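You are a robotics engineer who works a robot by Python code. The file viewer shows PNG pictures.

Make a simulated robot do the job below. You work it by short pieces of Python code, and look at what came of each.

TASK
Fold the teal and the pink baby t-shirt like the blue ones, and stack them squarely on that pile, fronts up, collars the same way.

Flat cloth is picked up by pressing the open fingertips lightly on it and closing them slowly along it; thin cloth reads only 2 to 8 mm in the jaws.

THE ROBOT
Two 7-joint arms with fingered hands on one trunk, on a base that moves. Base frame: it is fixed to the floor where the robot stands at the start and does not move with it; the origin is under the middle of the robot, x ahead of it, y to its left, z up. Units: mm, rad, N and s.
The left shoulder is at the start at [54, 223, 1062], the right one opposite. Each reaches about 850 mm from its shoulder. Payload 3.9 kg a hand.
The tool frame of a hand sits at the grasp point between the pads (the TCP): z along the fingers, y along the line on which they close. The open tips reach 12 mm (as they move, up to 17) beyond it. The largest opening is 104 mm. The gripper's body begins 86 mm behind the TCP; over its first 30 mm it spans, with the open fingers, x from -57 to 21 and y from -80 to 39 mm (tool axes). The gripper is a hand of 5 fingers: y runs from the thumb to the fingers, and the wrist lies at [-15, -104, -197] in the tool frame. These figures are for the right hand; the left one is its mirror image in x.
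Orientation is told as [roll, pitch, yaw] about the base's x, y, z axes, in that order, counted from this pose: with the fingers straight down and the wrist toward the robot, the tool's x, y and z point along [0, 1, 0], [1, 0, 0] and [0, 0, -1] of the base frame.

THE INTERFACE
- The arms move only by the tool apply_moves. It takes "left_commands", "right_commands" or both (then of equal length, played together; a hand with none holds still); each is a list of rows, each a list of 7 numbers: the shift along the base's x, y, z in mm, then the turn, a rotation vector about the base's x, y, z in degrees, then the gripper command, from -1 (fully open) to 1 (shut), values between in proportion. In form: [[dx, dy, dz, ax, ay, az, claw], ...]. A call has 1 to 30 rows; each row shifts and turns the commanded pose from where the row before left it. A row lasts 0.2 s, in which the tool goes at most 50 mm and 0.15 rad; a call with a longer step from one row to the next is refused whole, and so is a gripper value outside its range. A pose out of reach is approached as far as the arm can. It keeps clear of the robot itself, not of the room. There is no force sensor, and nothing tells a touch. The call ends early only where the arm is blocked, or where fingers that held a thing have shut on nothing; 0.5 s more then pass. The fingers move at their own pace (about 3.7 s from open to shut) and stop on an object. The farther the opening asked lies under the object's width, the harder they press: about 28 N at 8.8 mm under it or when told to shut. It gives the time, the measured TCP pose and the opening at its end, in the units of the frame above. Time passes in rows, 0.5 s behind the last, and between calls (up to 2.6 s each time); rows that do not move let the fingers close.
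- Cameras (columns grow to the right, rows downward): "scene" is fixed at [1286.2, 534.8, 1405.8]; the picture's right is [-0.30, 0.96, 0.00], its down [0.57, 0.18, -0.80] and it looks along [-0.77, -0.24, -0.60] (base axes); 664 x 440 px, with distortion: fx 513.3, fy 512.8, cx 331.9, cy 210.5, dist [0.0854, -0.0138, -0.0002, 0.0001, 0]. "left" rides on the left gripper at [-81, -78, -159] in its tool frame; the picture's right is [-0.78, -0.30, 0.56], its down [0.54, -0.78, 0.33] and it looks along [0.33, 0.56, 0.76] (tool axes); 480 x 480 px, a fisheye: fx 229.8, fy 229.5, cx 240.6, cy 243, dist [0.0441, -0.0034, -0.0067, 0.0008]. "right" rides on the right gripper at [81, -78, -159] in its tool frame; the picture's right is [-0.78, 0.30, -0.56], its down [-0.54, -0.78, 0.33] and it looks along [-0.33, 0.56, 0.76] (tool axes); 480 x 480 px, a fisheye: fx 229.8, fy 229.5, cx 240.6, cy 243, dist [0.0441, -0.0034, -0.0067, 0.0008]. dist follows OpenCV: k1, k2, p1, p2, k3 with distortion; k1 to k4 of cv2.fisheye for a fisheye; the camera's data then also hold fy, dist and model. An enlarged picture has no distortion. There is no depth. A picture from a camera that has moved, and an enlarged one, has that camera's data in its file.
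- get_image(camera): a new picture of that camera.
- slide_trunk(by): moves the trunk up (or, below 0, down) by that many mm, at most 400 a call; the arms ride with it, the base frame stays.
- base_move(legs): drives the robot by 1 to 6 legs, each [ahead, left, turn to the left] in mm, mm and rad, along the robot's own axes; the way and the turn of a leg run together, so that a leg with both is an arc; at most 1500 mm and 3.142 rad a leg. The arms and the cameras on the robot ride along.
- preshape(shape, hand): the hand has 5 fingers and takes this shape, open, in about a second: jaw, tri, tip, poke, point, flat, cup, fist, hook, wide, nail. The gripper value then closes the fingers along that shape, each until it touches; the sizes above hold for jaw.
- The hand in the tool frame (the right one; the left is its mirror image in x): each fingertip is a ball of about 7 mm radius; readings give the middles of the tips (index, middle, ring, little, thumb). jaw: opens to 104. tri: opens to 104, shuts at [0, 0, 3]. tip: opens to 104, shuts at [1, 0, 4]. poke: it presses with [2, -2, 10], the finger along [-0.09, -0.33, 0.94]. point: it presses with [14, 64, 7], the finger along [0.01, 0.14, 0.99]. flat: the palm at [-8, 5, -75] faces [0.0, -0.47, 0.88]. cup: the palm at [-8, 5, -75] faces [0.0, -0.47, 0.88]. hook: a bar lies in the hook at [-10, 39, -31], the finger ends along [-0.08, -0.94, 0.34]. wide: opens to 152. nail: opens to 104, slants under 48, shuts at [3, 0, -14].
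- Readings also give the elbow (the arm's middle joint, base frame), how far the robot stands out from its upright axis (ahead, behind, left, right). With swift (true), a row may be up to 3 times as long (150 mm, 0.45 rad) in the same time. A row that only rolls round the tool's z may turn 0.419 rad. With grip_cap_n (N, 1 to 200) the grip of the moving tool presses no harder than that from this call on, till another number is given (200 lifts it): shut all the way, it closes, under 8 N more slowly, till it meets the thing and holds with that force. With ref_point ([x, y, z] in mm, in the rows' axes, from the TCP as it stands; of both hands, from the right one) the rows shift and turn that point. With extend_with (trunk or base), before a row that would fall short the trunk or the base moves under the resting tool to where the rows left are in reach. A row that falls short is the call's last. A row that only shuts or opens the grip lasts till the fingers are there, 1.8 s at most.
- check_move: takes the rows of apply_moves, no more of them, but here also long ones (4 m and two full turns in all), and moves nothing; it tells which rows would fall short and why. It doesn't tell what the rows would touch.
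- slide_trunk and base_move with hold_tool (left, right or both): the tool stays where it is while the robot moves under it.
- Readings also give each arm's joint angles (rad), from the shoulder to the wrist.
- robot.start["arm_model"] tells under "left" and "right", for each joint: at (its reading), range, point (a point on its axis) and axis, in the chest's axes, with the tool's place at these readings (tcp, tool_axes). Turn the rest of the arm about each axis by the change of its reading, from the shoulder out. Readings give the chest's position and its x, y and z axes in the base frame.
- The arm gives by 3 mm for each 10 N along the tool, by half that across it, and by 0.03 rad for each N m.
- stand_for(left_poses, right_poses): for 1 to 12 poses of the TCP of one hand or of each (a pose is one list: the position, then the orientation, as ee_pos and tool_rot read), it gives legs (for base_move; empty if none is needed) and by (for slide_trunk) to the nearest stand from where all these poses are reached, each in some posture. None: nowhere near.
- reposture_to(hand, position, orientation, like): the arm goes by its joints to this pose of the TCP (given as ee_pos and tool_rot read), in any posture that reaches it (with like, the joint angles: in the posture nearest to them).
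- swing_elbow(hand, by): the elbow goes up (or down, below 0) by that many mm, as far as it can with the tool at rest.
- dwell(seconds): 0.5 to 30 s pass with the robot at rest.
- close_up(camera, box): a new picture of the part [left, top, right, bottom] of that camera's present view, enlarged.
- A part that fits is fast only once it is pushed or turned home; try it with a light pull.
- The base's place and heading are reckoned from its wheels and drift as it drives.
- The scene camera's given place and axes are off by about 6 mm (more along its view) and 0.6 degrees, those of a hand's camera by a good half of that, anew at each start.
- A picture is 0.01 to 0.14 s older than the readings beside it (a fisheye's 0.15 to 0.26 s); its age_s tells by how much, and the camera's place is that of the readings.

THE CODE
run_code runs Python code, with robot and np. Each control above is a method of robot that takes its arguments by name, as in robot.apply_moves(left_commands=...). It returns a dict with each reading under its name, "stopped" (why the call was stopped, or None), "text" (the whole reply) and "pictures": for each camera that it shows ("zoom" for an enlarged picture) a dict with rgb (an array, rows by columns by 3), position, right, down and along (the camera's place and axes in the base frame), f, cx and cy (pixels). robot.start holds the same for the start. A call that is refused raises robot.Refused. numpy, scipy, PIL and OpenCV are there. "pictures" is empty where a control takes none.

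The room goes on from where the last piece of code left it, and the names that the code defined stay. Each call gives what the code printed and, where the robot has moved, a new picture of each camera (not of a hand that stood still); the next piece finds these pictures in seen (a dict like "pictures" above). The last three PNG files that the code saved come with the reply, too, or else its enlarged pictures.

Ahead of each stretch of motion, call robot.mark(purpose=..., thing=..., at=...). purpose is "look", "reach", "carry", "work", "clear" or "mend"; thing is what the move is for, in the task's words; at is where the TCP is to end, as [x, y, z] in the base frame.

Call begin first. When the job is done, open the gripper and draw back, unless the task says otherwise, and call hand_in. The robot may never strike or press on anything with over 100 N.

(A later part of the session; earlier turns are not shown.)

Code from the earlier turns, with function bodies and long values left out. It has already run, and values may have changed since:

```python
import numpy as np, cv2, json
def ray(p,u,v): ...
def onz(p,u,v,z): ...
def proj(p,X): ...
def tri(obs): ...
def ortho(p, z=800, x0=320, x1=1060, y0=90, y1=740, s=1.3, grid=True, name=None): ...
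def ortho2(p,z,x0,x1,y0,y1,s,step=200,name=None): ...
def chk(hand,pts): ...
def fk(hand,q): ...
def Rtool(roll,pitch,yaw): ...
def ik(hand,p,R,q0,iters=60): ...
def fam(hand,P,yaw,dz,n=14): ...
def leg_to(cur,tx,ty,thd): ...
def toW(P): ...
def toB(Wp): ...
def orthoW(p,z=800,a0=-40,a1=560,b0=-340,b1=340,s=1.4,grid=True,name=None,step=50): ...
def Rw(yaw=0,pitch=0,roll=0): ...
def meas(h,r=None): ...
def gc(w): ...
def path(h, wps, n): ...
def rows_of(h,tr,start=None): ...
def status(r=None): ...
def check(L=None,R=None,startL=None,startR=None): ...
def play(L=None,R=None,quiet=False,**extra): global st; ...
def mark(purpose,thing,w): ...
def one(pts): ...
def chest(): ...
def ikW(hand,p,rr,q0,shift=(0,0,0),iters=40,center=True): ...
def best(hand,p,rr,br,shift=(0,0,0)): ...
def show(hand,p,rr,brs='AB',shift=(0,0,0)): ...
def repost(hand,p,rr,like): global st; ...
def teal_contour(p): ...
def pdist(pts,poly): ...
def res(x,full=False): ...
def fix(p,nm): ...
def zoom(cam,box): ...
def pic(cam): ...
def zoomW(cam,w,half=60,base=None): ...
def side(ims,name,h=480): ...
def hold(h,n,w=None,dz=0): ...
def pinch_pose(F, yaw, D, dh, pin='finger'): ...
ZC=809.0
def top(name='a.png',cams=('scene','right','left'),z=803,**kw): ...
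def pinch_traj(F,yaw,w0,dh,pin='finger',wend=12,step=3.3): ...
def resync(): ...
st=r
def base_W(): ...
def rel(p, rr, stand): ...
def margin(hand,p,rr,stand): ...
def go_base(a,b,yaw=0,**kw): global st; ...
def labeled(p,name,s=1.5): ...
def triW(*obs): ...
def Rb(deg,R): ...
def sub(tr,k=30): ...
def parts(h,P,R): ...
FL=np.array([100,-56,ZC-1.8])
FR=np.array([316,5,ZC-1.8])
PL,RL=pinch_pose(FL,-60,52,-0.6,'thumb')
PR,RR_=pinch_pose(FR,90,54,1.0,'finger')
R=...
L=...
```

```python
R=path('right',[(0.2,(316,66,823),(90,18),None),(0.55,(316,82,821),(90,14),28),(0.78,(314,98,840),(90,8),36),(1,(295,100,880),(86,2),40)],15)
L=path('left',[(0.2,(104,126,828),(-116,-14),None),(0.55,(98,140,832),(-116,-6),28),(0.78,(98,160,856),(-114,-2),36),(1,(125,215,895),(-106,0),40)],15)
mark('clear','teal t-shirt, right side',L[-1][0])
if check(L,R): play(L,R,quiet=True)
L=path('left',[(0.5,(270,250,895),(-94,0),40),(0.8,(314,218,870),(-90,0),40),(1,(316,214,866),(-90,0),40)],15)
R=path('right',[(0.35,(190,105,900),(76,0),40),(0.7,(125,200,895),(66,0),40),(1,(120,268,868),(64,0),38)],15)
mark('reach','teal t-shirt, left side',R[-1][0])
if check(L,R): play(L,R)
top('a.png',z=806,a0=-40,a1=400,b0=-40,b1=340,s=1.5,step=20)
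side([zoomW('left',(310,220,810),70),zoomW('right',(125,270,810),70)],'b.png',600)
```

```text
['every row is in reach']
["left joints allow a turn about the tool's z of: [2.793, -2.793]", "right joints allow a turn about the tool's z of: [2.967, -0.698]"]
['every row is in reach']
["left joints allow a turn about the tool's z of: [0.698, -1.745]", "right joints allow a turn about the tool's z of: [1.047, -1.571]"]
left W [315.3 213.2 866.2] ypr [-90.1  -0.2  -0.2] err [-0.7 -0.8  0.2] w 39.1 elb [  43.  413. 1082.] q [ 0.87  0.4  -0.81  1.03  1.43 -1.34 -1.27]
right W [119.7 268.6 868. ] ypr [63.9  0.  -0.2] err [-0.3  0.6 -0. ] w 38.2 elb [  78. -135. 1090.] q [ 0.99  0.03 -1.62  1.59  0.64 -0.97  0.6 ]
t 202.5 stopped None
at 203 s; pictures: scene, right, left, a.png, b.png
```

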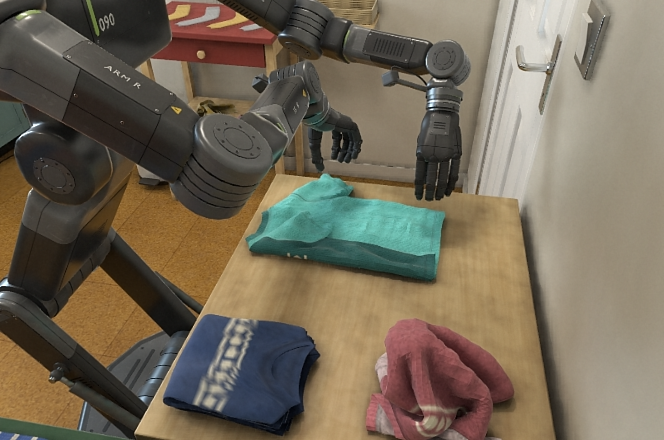

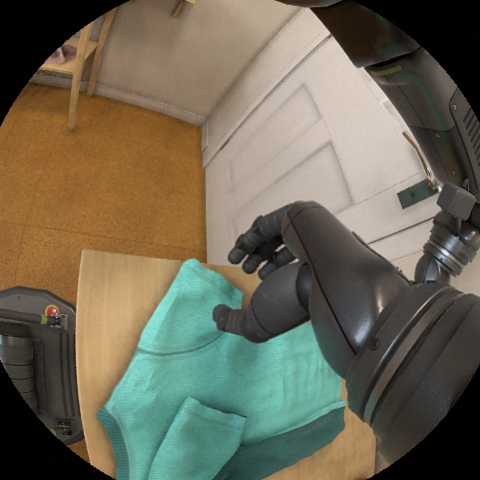

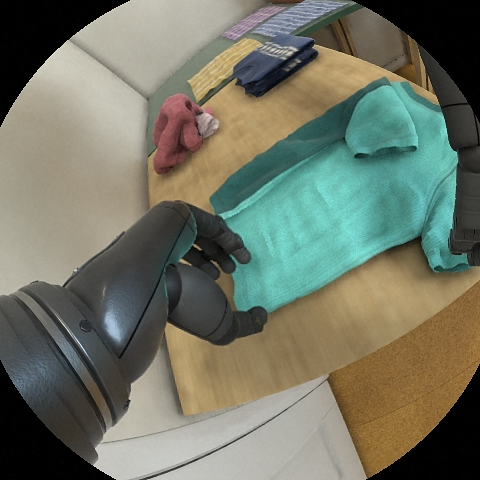

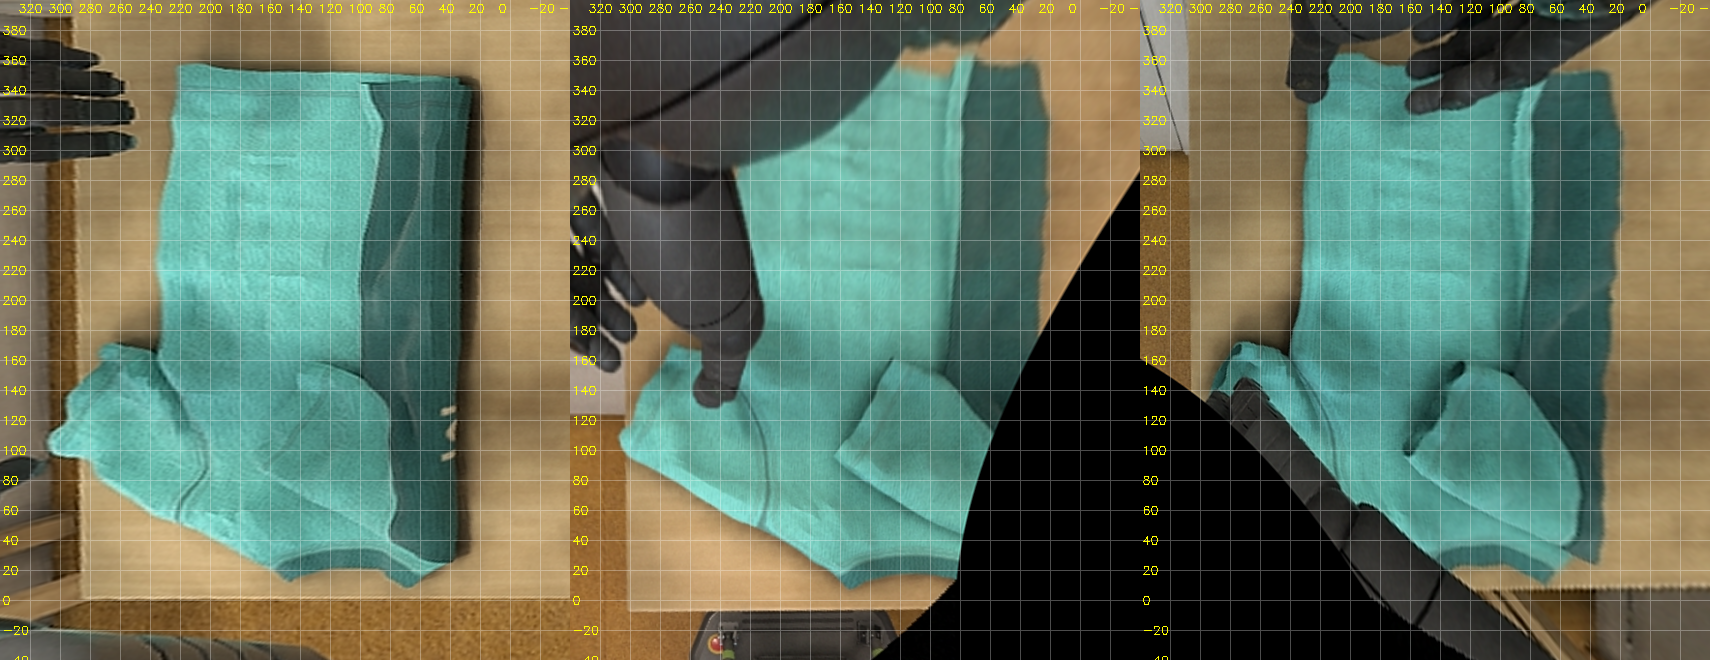

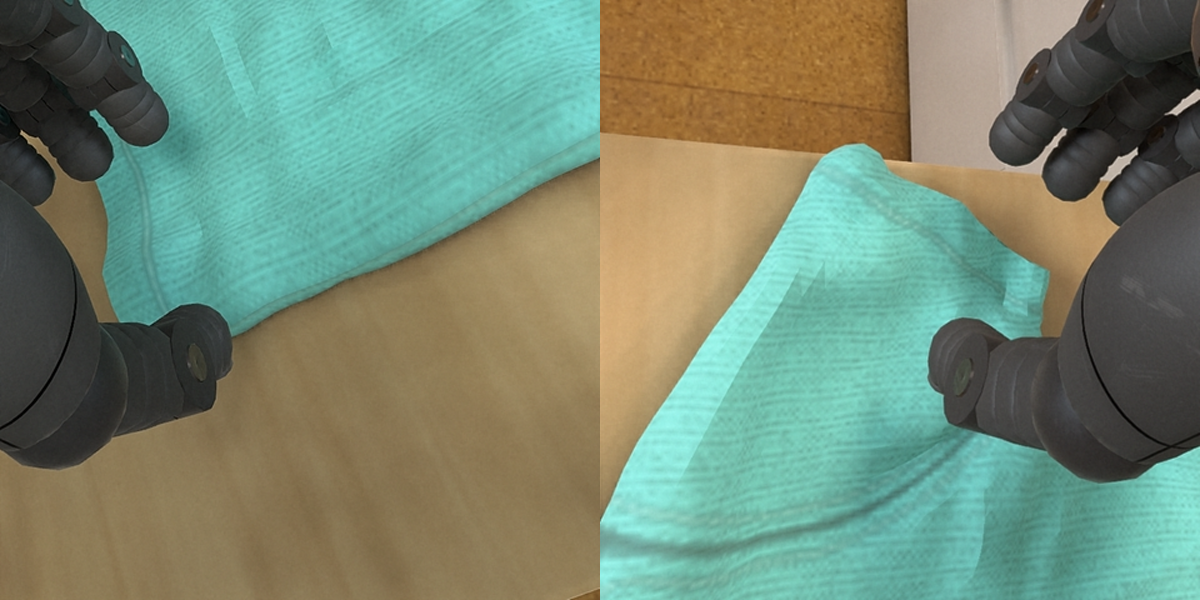

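```python
FR=np.array([107,257,ZC-1.5]); FL=np.array([320,188,ZC-1.8])
PR,RR_=pinch_pose(FR,63,52,-0.3,'thumb'); PL,RL=pinch_pose(FL,-90,54,1.0,'finger')
L=path('left',[(0.6,PL+[0,0,18],RL,40),(1,PL,RL,40)],7); R=path('right',[(0.6,PR+[0,0,18],RR_,38),(1,PR,RR_,38)],7)
L+=[L[-1]]; R+=[R[-1]]*2
R+=pinch_traj(FR,63,38,-0.5,'thumb'); L+=pinch_traj(FL,-90,40,0.8,'finger')
mark('work','teal t-shirt, pinch left side',R[-1][0])
if check(L,R): play(L,R,grip_cap_n=15)
print(st['left_fingertips'],st['right_fingertips'])
side([zoomW('left',L[-1][0],65),zoomW('right',R[-1][0],65)],'b.png',600)
```

```text
['every row is in reach']
["left joints allow a turn about the tool's z of: [0.349, -1.92]", "right joints allow a turn about the tool's z of: [1.047, -1.571]"]
left W [320.5 197.9 812. ] ypr [-90.1  -3.5   0. ] err [ 0.5 -0.4  1.5] w 10.4 elb [  46.  381. 1069.] q [ 0.84  0.29 -0.78  0.79  1.45 -1.26 -1.47]
right W [109.6 262.4 812.1] ypr [63.1 -0.5 -0.1] err [0.3 1.  1.1] w 8.0 elb [  56. -138. 1060.] q [ 0.88  0.04 -1.66  1.51  0.51 -0.88  0.61]
t 206.8 stopped None
[[-6.0, 11.3, 3.8], [9.9, 10.8, 1.5], [27.5, 8.4, 0.0], [43.2, 9.9, -13.0], [-1.5, -2.7, 0.6]] [[7.3, 11.1, 2.9], [-9.8, 9.3, 3.0], [-28.5, 7.2, 1.2], [-42.9, 8.1, -11.4], [2.4, -5.2, 0.4]]
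at 207 s; pictures: scene, right, left, b.png
```

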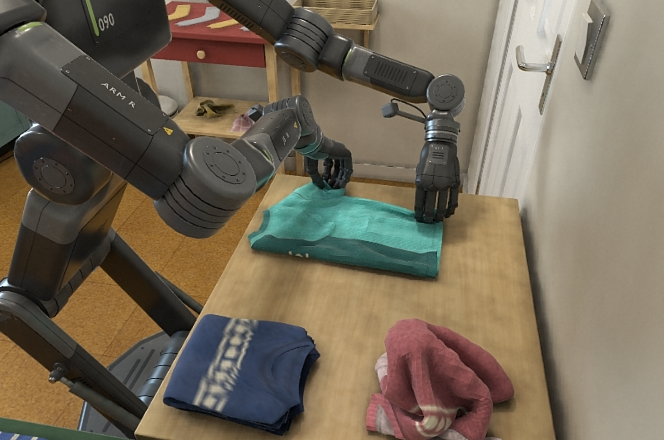

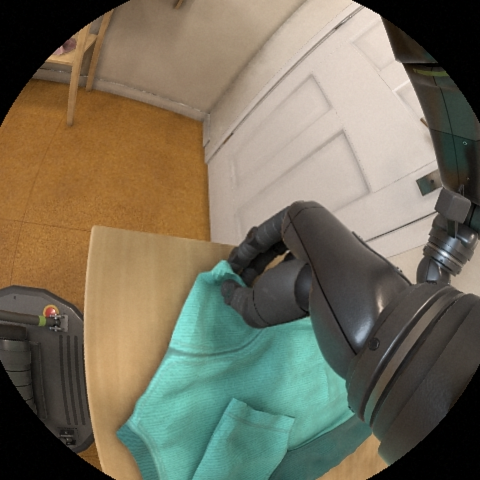

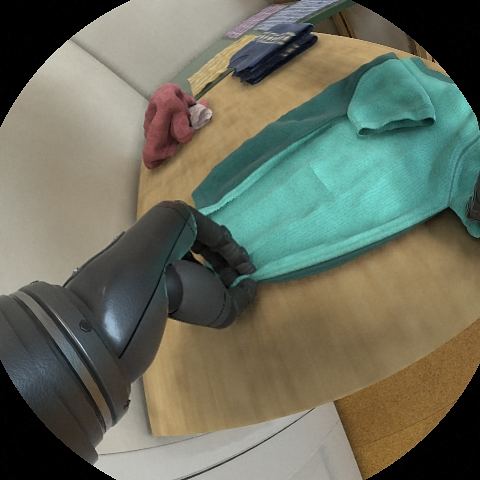

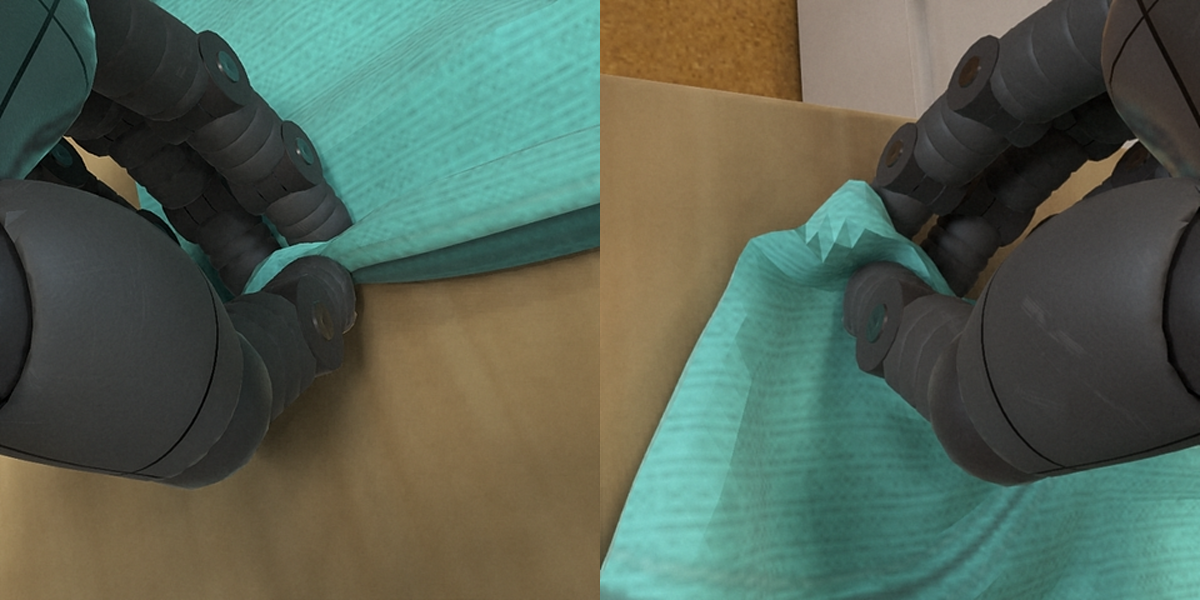

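```python
L=path('left',[(0.25,(320,193,827),(-90,0),None),(0.55,(320,168,841),(-90,6),None),(0.8,(319,145,835),(-90,13),None),(1,(318,134,824),(-90,18),None)],18)
R=path('right',[(0.25,(110,245,860),(75,-2),None),(0.55,(108,182,885),(90,-6),None),(0.8,(107,125,865),(104,-10),None),(1,(106,100,836),(113,-14),None)],18)
mark('work','teal t-shirt, fold left side',R[-1][0])
if check(L,R): play(L,R)
top('a.png',z=808,a0=-40,a1=400,b0=-40,b1=260,s=1.6,step=20)
side([zoomW('scene',(180,100,810),80)],'b.png',700)
```

```text
['every row is in reach']
["left joints allow a turn about the tool's z of: [0.349, -1.92]", "right joints allow a turn about the tool's z of: [0.349, -2.443]"]
left W [317.6 133.4 824.1] ypr [-90.2  18.1  -0.1] err [-0.4 -0.6  0.1] w 5.5 elb [  74.  326. 1093.] q [ 0.96  0.13 -1.05  0.85  1.14 -1.28 -1.04]
right W [105.5  99.8 835.7] ypr [112.8 -14.    0. ] err [-0.5 -0.2 -0.3] w 5.9 elb [  55. -288. 1110.] q [ 1.    0.5  -1.65  1.58  1.96 -0.76 -1.31]
t 211.9 stopped None
at 212 s; pictures: scene, right, left, a.png, b.png
```

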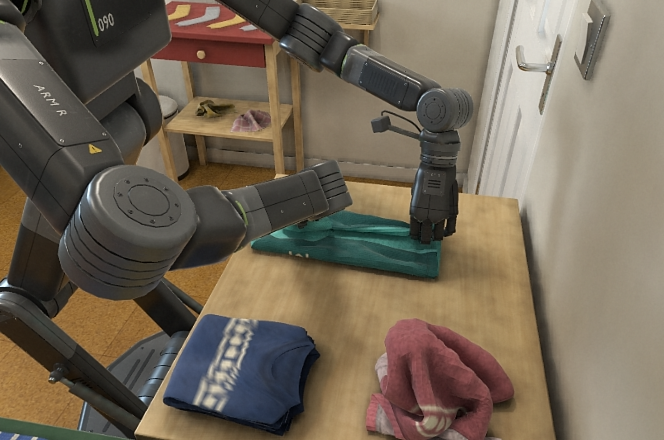

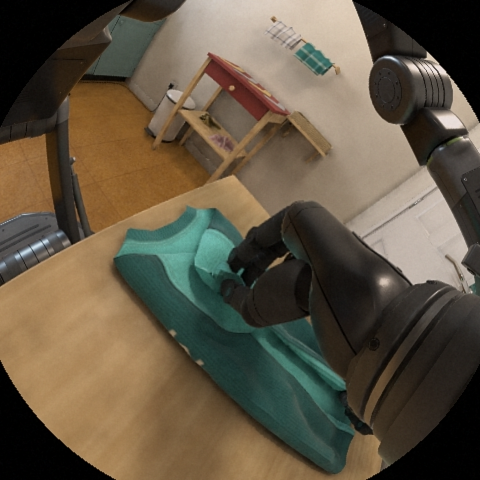

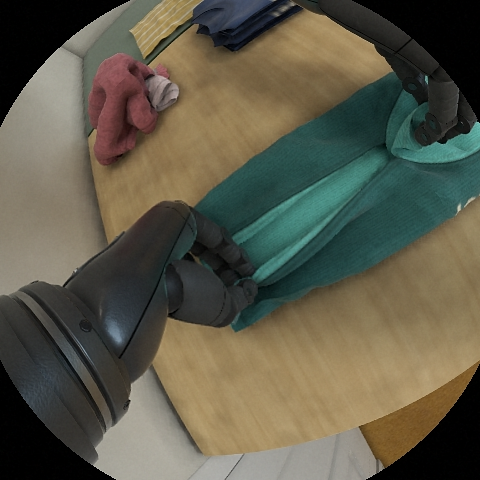

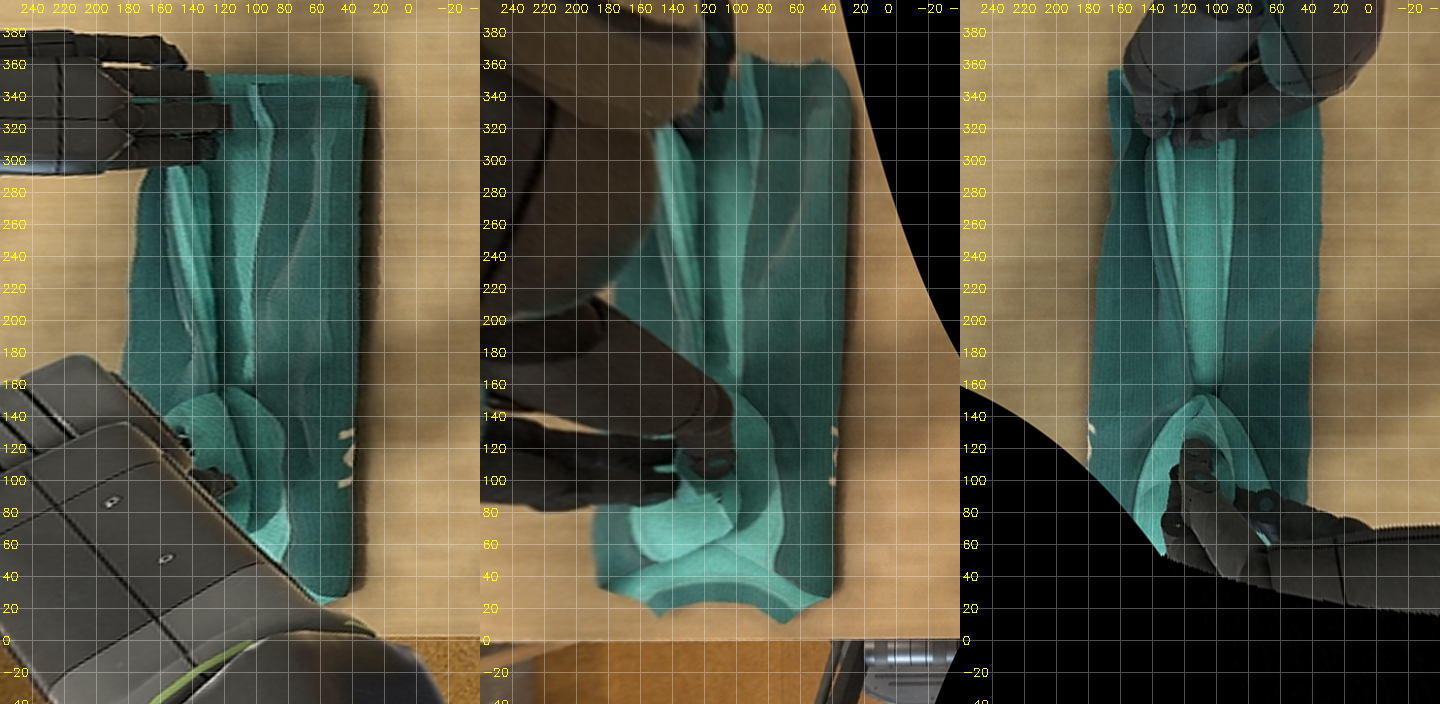

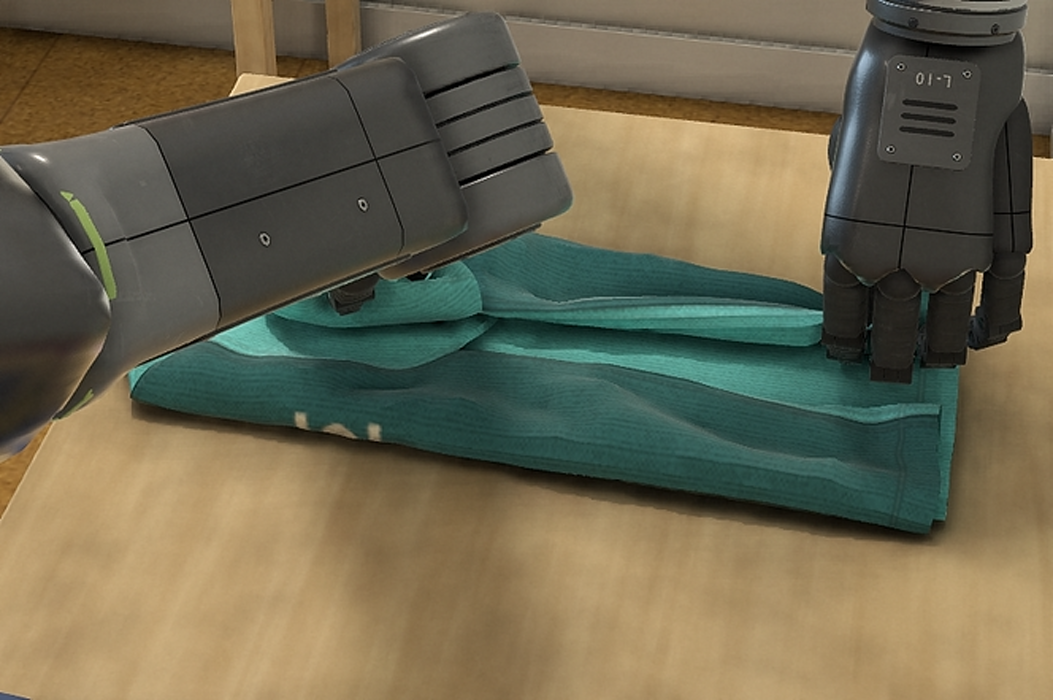

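```python
L=path('left',[(0.2,(318,143,823),(-90,18),None),(0.55,(318,128,821),(-90,14),28),(0.78,(316,112,840),(-90,8),36),(1,(295,120,880),(-86,2),40)],15)
R=path('right',[(0.2,(106,98,833),(113,-14),None),(0.55,(100,84,836),(113,-6),28),(0.78,(98,66,858),(110,-2),36),(1,(85,40,890),(98,0),40)],15)
mark('clear','teal t-shirt, left side',R[-1][0])
if check(L,R): play(L,R,quiet=True)
L=path('left',[(0.5,(160,175,895),(-62,0),42),(1,(40,176,866),(-38,0),42)],14)
R=path('right',[(0.5,(55,35,885),(66,0),42),(1,(38,44,866),(38,0),42)],14)
mark('reach','teal t-shirt, shoulders',R[-1][0])
if check(L,R): play(L,R)
top('a.png',z=808,a0=-40,a1=400,b0=-40,b1=260,s=1.6,step=20)
side([zoomW('left',(45,150,810),70),zoomW('right',(45,70,810),70)],'b.png',600)
```

```text
['every row is in reach']
["left joints allow a turn about the tool's z of: [0.873, -2.793]", "right joints allow a turn about the tool's z of: [1.92, -3.142]"]
['every row is in reach']
["left joints allow a turn about the tool's z of: [4.887, -1.047]", "right joints allow a turn about the tool's z of: [1.222, -4.887]"]
left W [ 40.3 175.3 866.6] ypr [-38.2  -0.2   0.1] err [ 0.3 -0.7  0.6] w 40.3 elb [-192.  505. 1018.] q [-0.02  0.73 -0.79  2.39  0.24 -1.18  0.4 ]
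right W [ 37.2  44.1 866.3] ypr [38.  -0.1  0.2] err [-0.8  0.1  0.3] w 41.2 elb [ -24. -336. 1062.] q [ 0.68  0.67 -1.59  2.33  0.12 -1.28  1.05]
t 219.3 stopped None
at 219 s; pictures: scene, right, left, a.png, b.png
```

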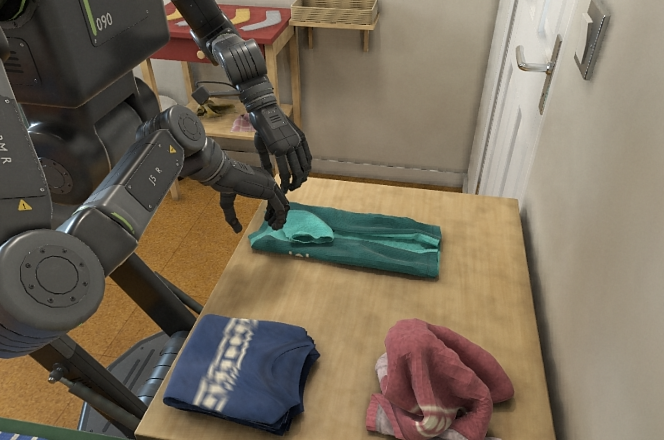

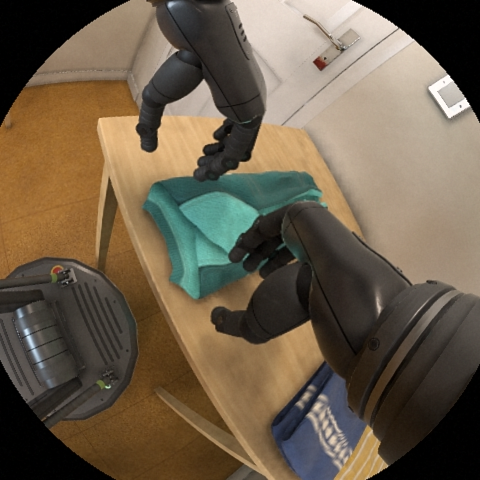

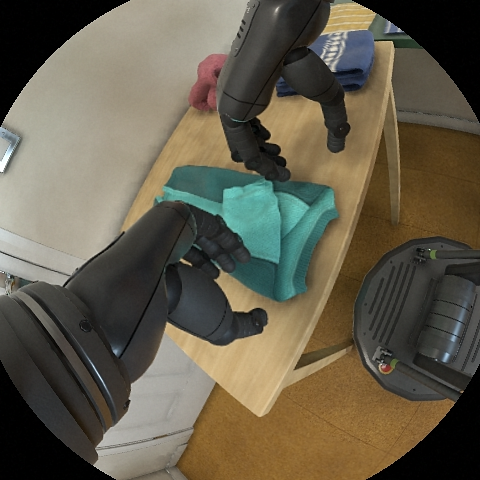

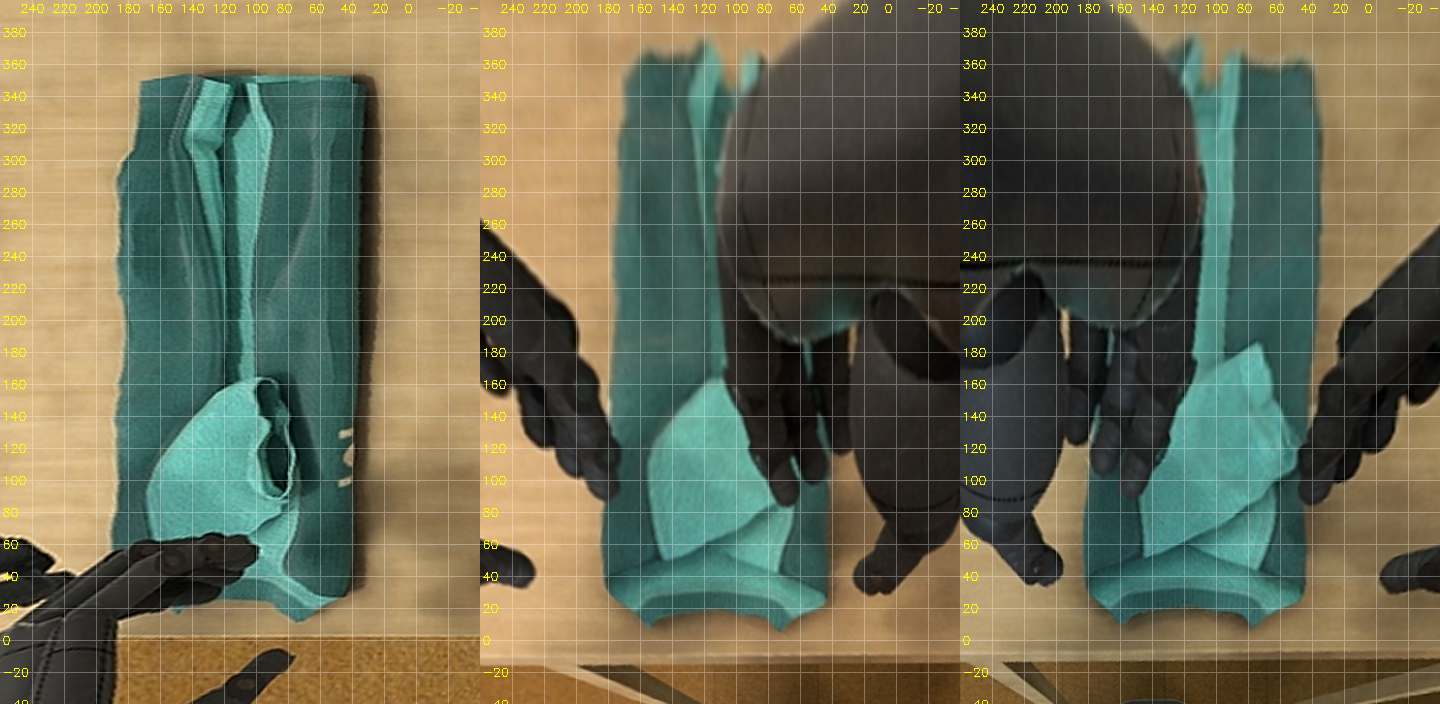

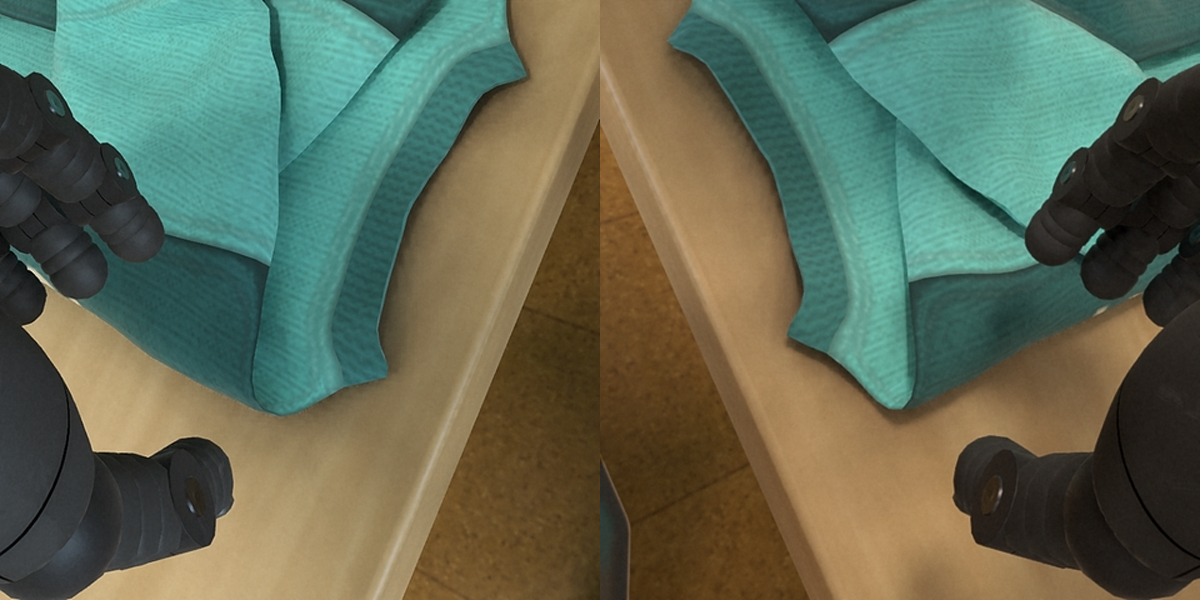

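```python
FL=np.array([58,155,ZC-0.5]); FR=np.array([58,66,ZC-0.5])
PL,RL=pinch_pose(FL,-38,56,2,'finger'); PR,RR_=pinch_pose(FR,38,56,2,'finger')
L=path('left',[(0.6,PL+[0,0,22],RL,42),(1,PL,RL,42)],7); R=path('right',[(0.6,PR+[0,0,22],RR_,42),(1,PR,RR_,42)],7)
L+=[L[-1]]; R+=[R[-1]]
L+=pinch_traj(FL,-38,42,1.6,'finger'); R+=pinch_traj(FR,38,42,1.6,'finger')
print(parts('left',*L[-1][:2]),parts('right',*R[-1][:2]))
mark('work','teal t-shirt, pinch shoulders',R[-1][0])
if check(L,R): play(L,R,grip_cap_n=17)
print(st['left_fingertips'],st['right_fingertips'])
side([zoomW('left',L[-1][0],65),zoomW('right',R[-1][0],65)],'b.png',600)
```

```text
{'cam': array([-72., 154., 963.]), 'wrist': array([-36., 248., 998.]), 'thumbbase': array([-26., 208., 904.]), 'side': array([ 79., 211., 901.])} {'cam': array([-72.,  67., 963.]), 'wrist': array([-36., -27., 998.]), 'thumbbase': array([-26.,  13., 904.]), 'side': array([ 79.,  10., 901.])}
['every row is in reach']
["left joints allow a turn about the tool's z of: [4.887, -0.873]", "right joints allow a turn about the tool's z of: [1.571, -1.222]"]
left W [ 49.1 160.7 813.4] ypr [-37.9  -4.8  -0.1] err [-0.8 -0.7  2. ] w 10.4 elb [-213.  492. 1008.] q [-0.1   0.68 -0.82  2.21  0.11 -0.92  0.39]
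right W [ 48.7  59.3 813.4] ypr [38.2 -5.1 -0.3] err [-1.1 -0.4  2. ] w 6.8 elb [ -43. -327. 1042.] q [ 0.59  0.64 -1.63  2.15 -0.09 -1.09  1.11]
t 223.7 stopped None
[[-5.1, 12.4, 3.8], [10.9, 13.2, 2.9], [27.9, 9.4, -0.5], [42.9, 10.7, -11.9], [-1.6, -1.2, 0.0]] [[5.0, 9.8, 2.8], [-11.2, 10.0, 3.4], [-27.4, 5.7, -0.3], [-43.4, 7.7, -12.8], [1.1, -5.6, 0.6]]
at 224 s; pictures: scene, right, left, b.png
```

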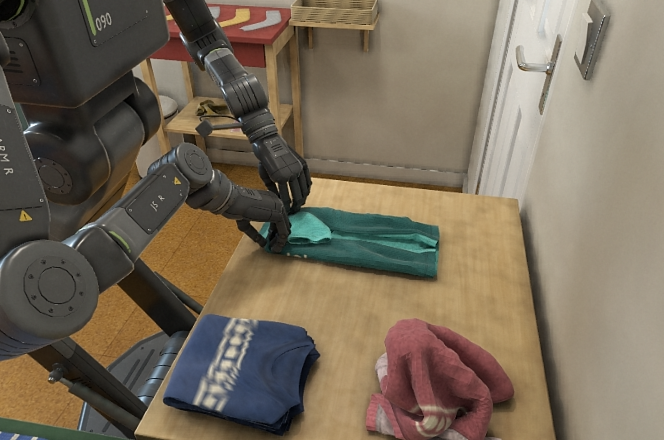

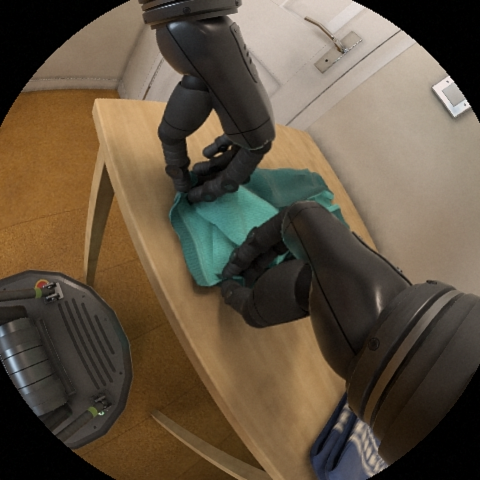

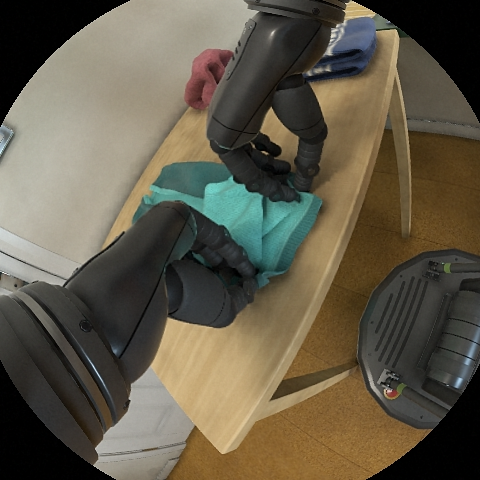

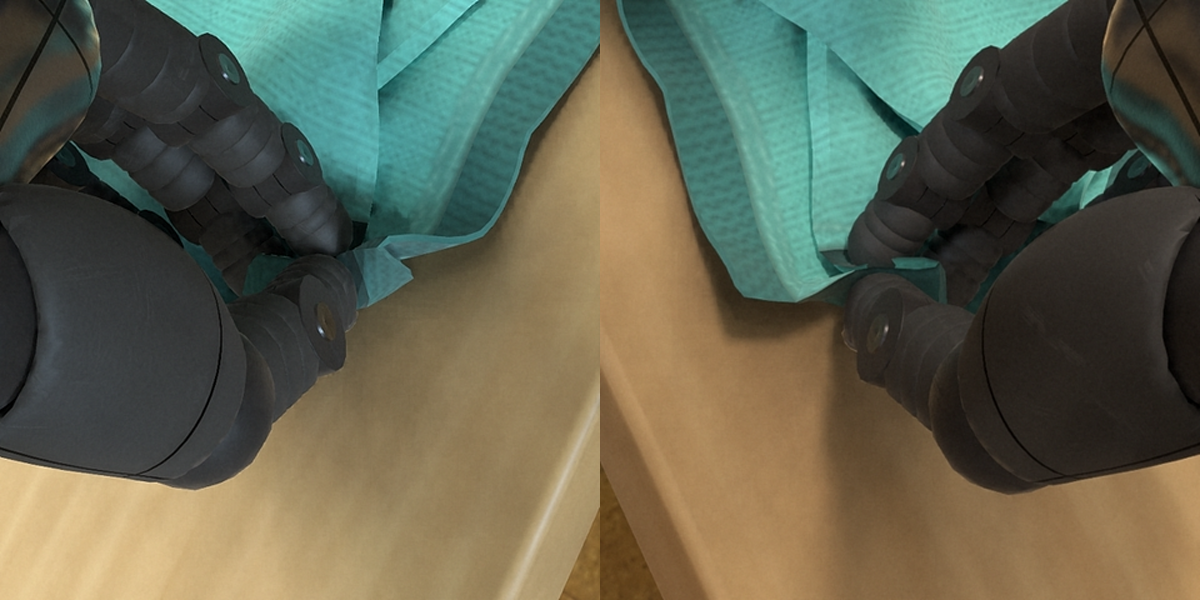

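```python
arc=[(0.18,68,0,870,0,38),(0.38,117,-2,918,4,36),(0.56,188,-4,930,10,34),(0.74,260,-6,908,16,32),(0.88,308,-8,868,21,30),(1,325,-9,840,24,30)]
L=path('left',[(t,(a,162+db,z),Rb(r,Rw(-y,-4)),None) for t,a,db,z,r,y in arc],24)
R=path('right',[(t,(a,59+db,z),Rb(r,Rw(y,-4)),None) for t,a,db,z,r,y in arc],24)
print(parts('left',*L[-1][:2]),parts('right',*R[-1][:2]))
mark('work','teal t-shirt, fold in half',R[-1][0])
if check(L,R): play(L,R)
top('a.png',z=820,a0=130,a1=420,b0=-20,b1=220,s=2.2,step=20)
side([zoomW('scene',(270,100,830),55)],'b.png',700)
```

```text
{'cam': array([ 280.,  127., 1028.]), 'wrist': array([ 316.,  225., 1051.]), 'thumbbase': array([290., 188., 959.]), 'side': array([383., 206., 913.])} {'cam': array([ 280.,   76., 1028.]), 'wrist': array([ 316.,  -22., 1051.]), 'thumbbase': array([290.,  15., 959.]), 'side': array([383.,  -3., 913.])}
['every row is in reach']
["left joints allow a turn about the tool's z of: [0.698, -1.571]", "right joints allow a turn about the tool's z of: [1.396, -0.698]"]
left W [325.5 152.6 840.4] ypr [-31.5  16.5 -12.3] err [ 0.5 -0.4  0.4] w 8.0 elb [  39.  353. 1052.] q [ 0.78  0.21 -0.71  1.08  0.81 -1.28 -0.  ]
right W [325.3  49.6 839.9] ypr [31.3 16.6 12. ] err [ 0.3 -0.4 -0.1] w 4.4 elb [  87. -213. 1116.] q [ 1.05  0.26 -1.33  1.03  1.2  -1.    0.27]
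t 229.8 stopped None
at 230 s; pictures: scene, right, left, a.png, b.png
```

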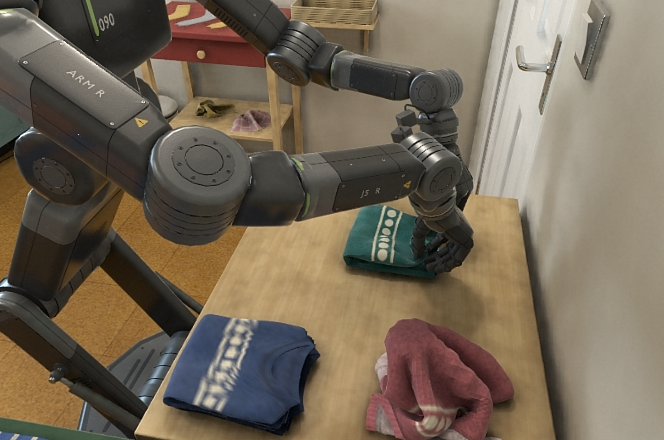

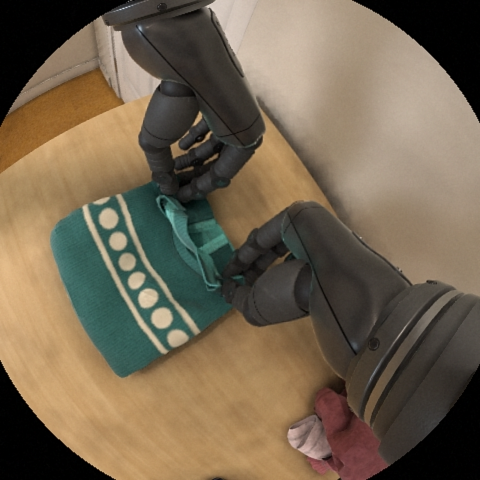

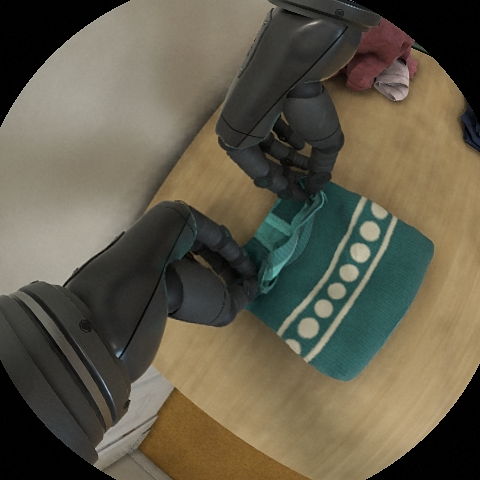

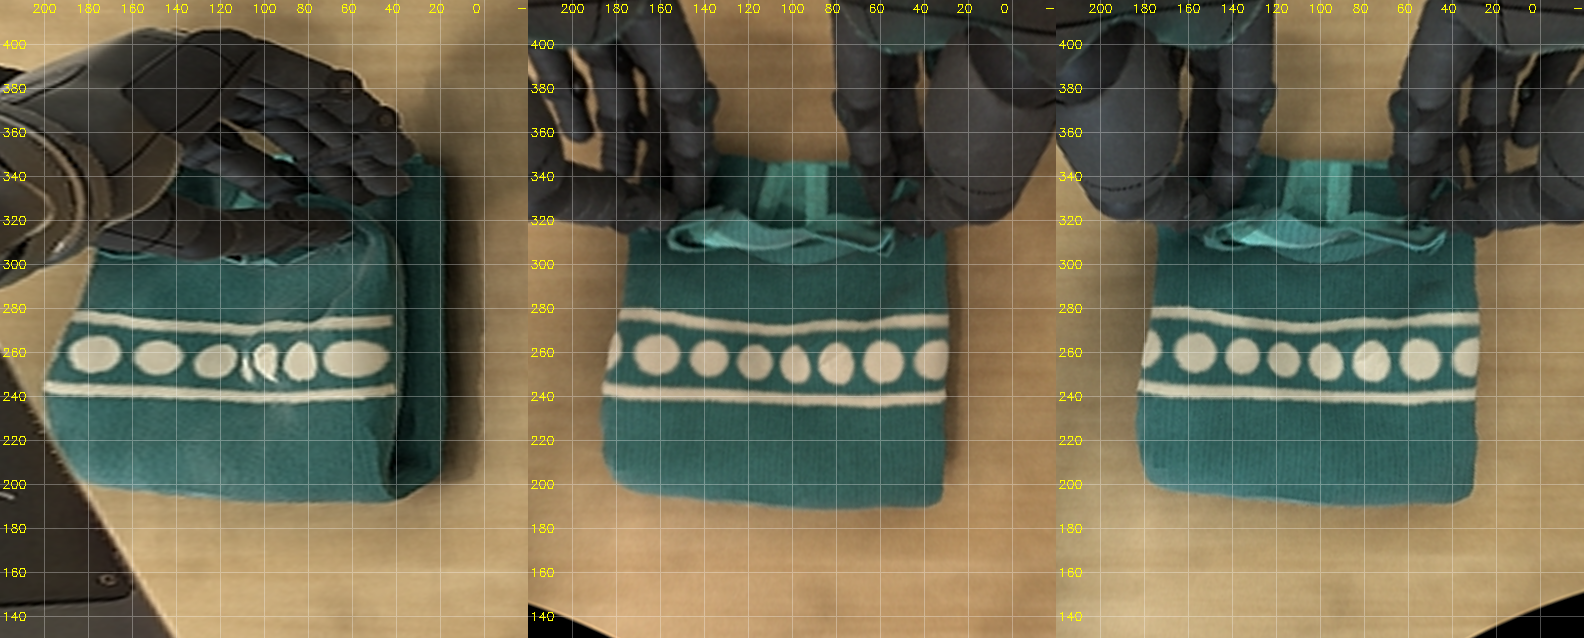

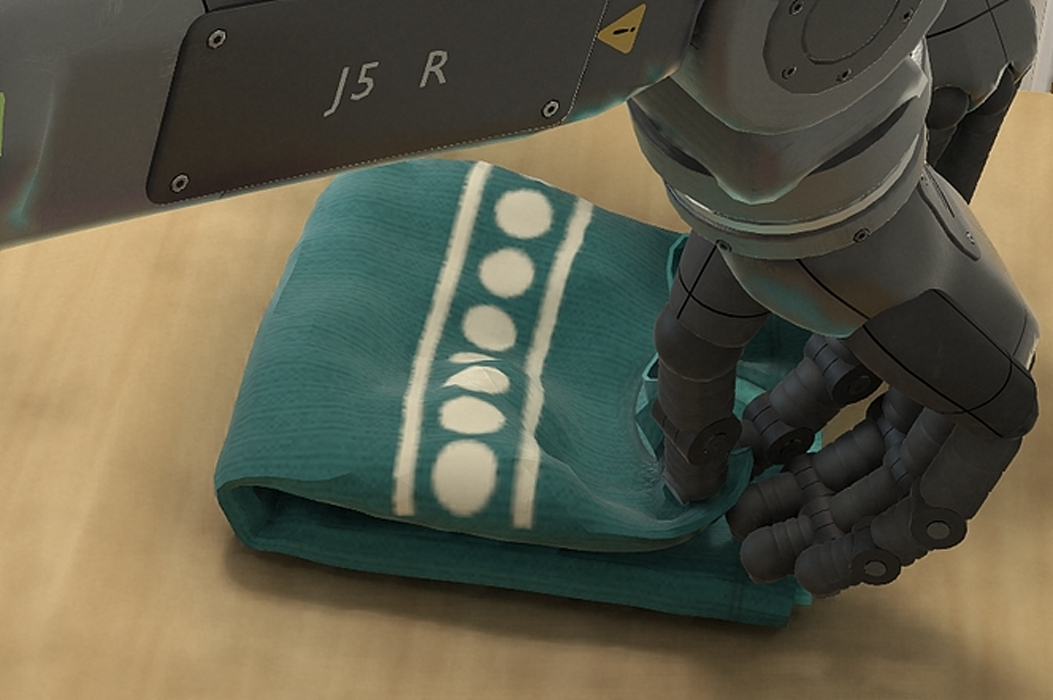

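```python
wp=[(0.15,323,0,836,28,30,None),(0.42,340,-3,834,28,30,28),(0.62,366,0,840,24,32,34),(0.8,368,22,880,12,45,42),(1,320,50,895,0,66,50)]
L=path('left',[(t,(a,153+db,z),Rb(r,Rw(-y,-4)),w) for t,a,db,z,r,y,w in wp],22)
R=path('right',[(t,(a,50-db,z),Rb(r,Rw(y,-4)),w) for t,a,db,z,r,y,w in wp],22)
mark('clear','teal t-shirt, shoulders',R[-1][0])
if check(L,R): play(L,R)
top('a.png',z=820,a0=130,a1=420,b0=-20,b1=220,s=2.2,step=20)
side([zoomW('scene',(270,100,830),55)],'b.png',700)
```

```text
['every row is in reach']
["left joints allow a turn about the tool's z of: [1.222, -2.967]", "right joints allow a turn about the tool's z of: [3.316, -1.222]"]
left W [319.9 202.8 894.3] ypr [-66.   -3.9  -0.1] err [-0.1 -0.2 -0.7] w 48.6 elb [   3.  423. 1045.] q [ 0.68  0.42 -0.58  1.35  1.16 -1.23 -0.79]
right W [320.   -0.9 895. ] ypr [66.2 -3.9 -0.1] err [-0.  -0.9 -0. ] w 49.6 elb [  49. -304. 1117.] q [ 0.98  0.56 -1.2   1.36  1.44 -0.86 -0.56]
t 235.5 stopped None
at 235 s; pictures: scene, right, left, a.png, b.png
```

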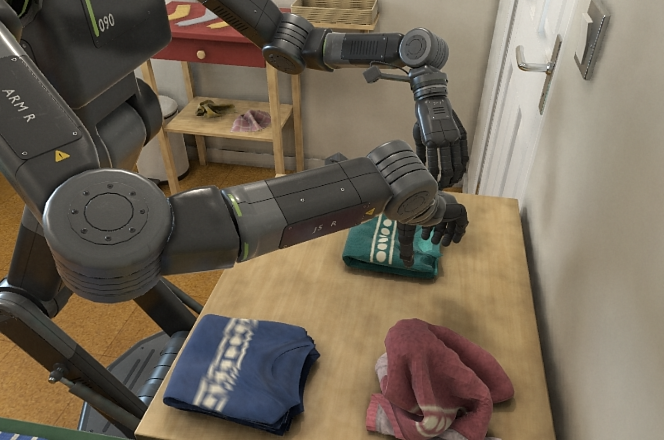

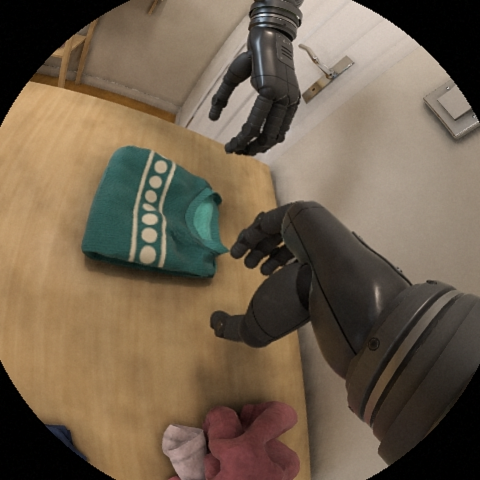

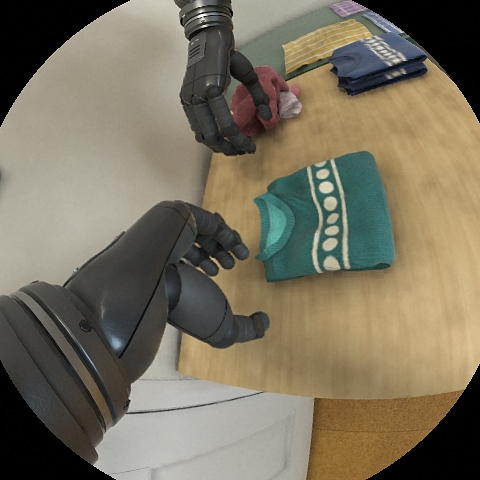

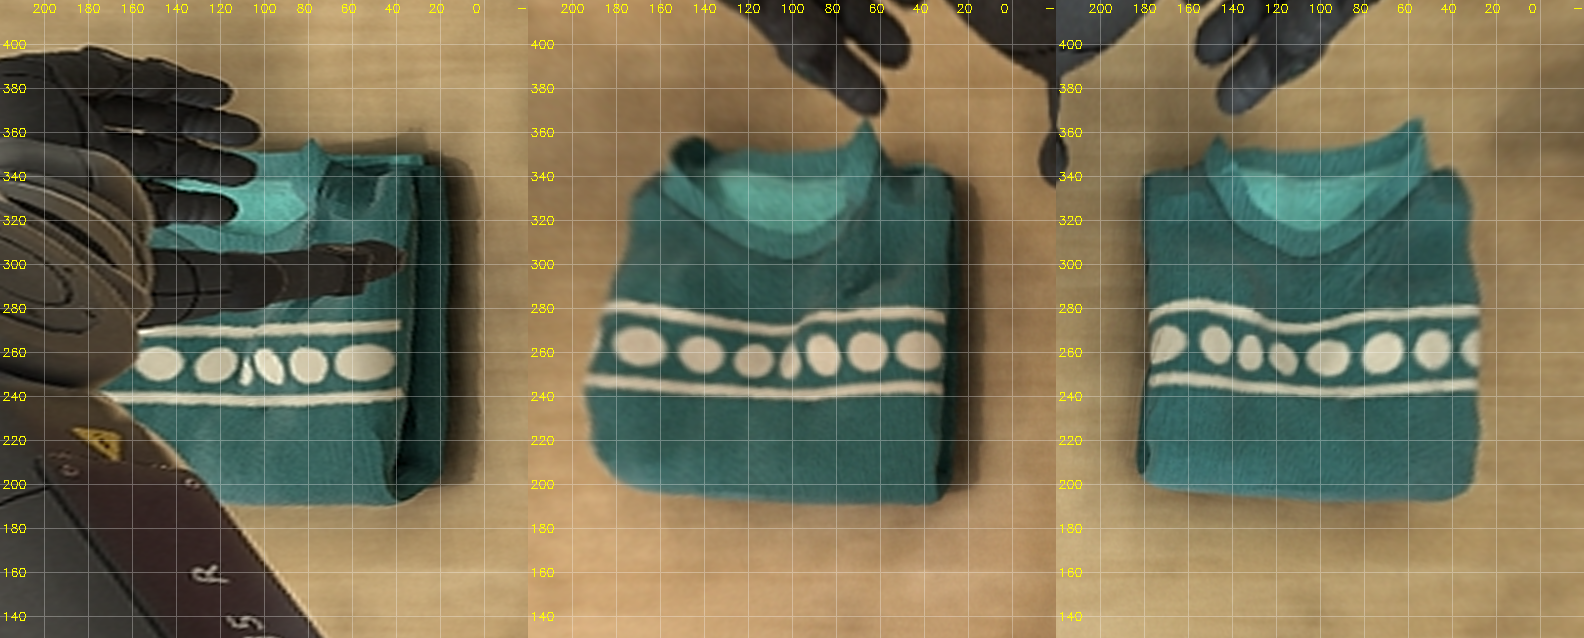

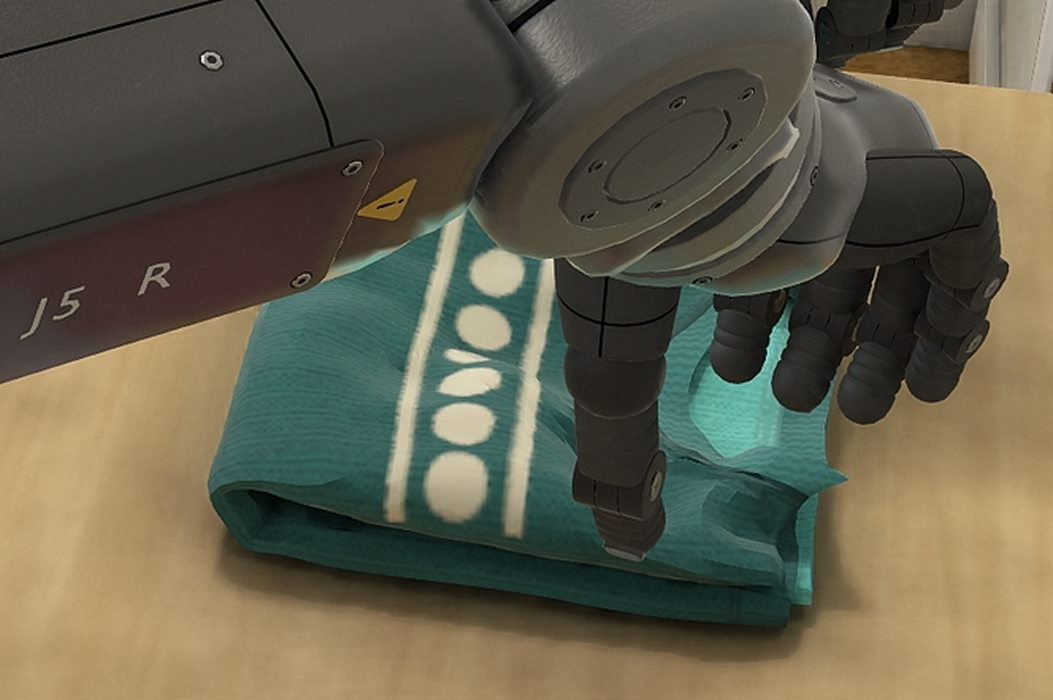

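```python
keys={'pick':[('left',(285,165,814),(-90,-10)),('right',(285,40,814),(90,-10)),('left',(285,150,816),(-90,-30)),('right',(285,55,816),(90,-30))],
 'over':[('left',(105,-156,910),(-90,-35)),('right',(105,-252,910),(90,-35))],
 'down':[('left',(115,-156,850),(-90,-35)),('right',(115,-252,850),(90,-35)),('left',(115,-100,855),(-90,-35)),('right',(115,-310,855),(90,-35))],
 'heap':[('right',(400,-200,860),(0,0))]}
for stand in[(-207,74,0,0),(-230,-40,0,0),(-250,-80,0,0),(-250,-120,0,0)]:
    print(stand,{k:[margin(h,p,rr,stand) for h,p,rr in v] for k,v in keys.items()})
```

```text
(-207, 74, 0, 0) {'pick': [0.86, 0.76, 0.72, 0.65], 'over': [None, 0.47], 'down': [None, 0.45, None, 0.31], 'heap': [1.08]}
(-230, -40, 0, 0) {'pick': [0.71, 0.4, None, 0.13], 'over': [None, 0.72], 'down': [None, 0.68, None, 0.56], 'heap': [0.83]}
(-250, -80, 0, 0) {'pick': [0.29, None, None, None], 'over': [None, 0.77], 'down': [None, 0.75, None, 0.63], 'heap': [0.69]}
(-250, -120, 0, 0) {'pick': [None, None, None, None], 'over': [None, 0.81], 'down': [None, 0.83, None, 0.71], 'heap': [0.59]}
at 235 s; pictures: none, as the robot has not moved
```

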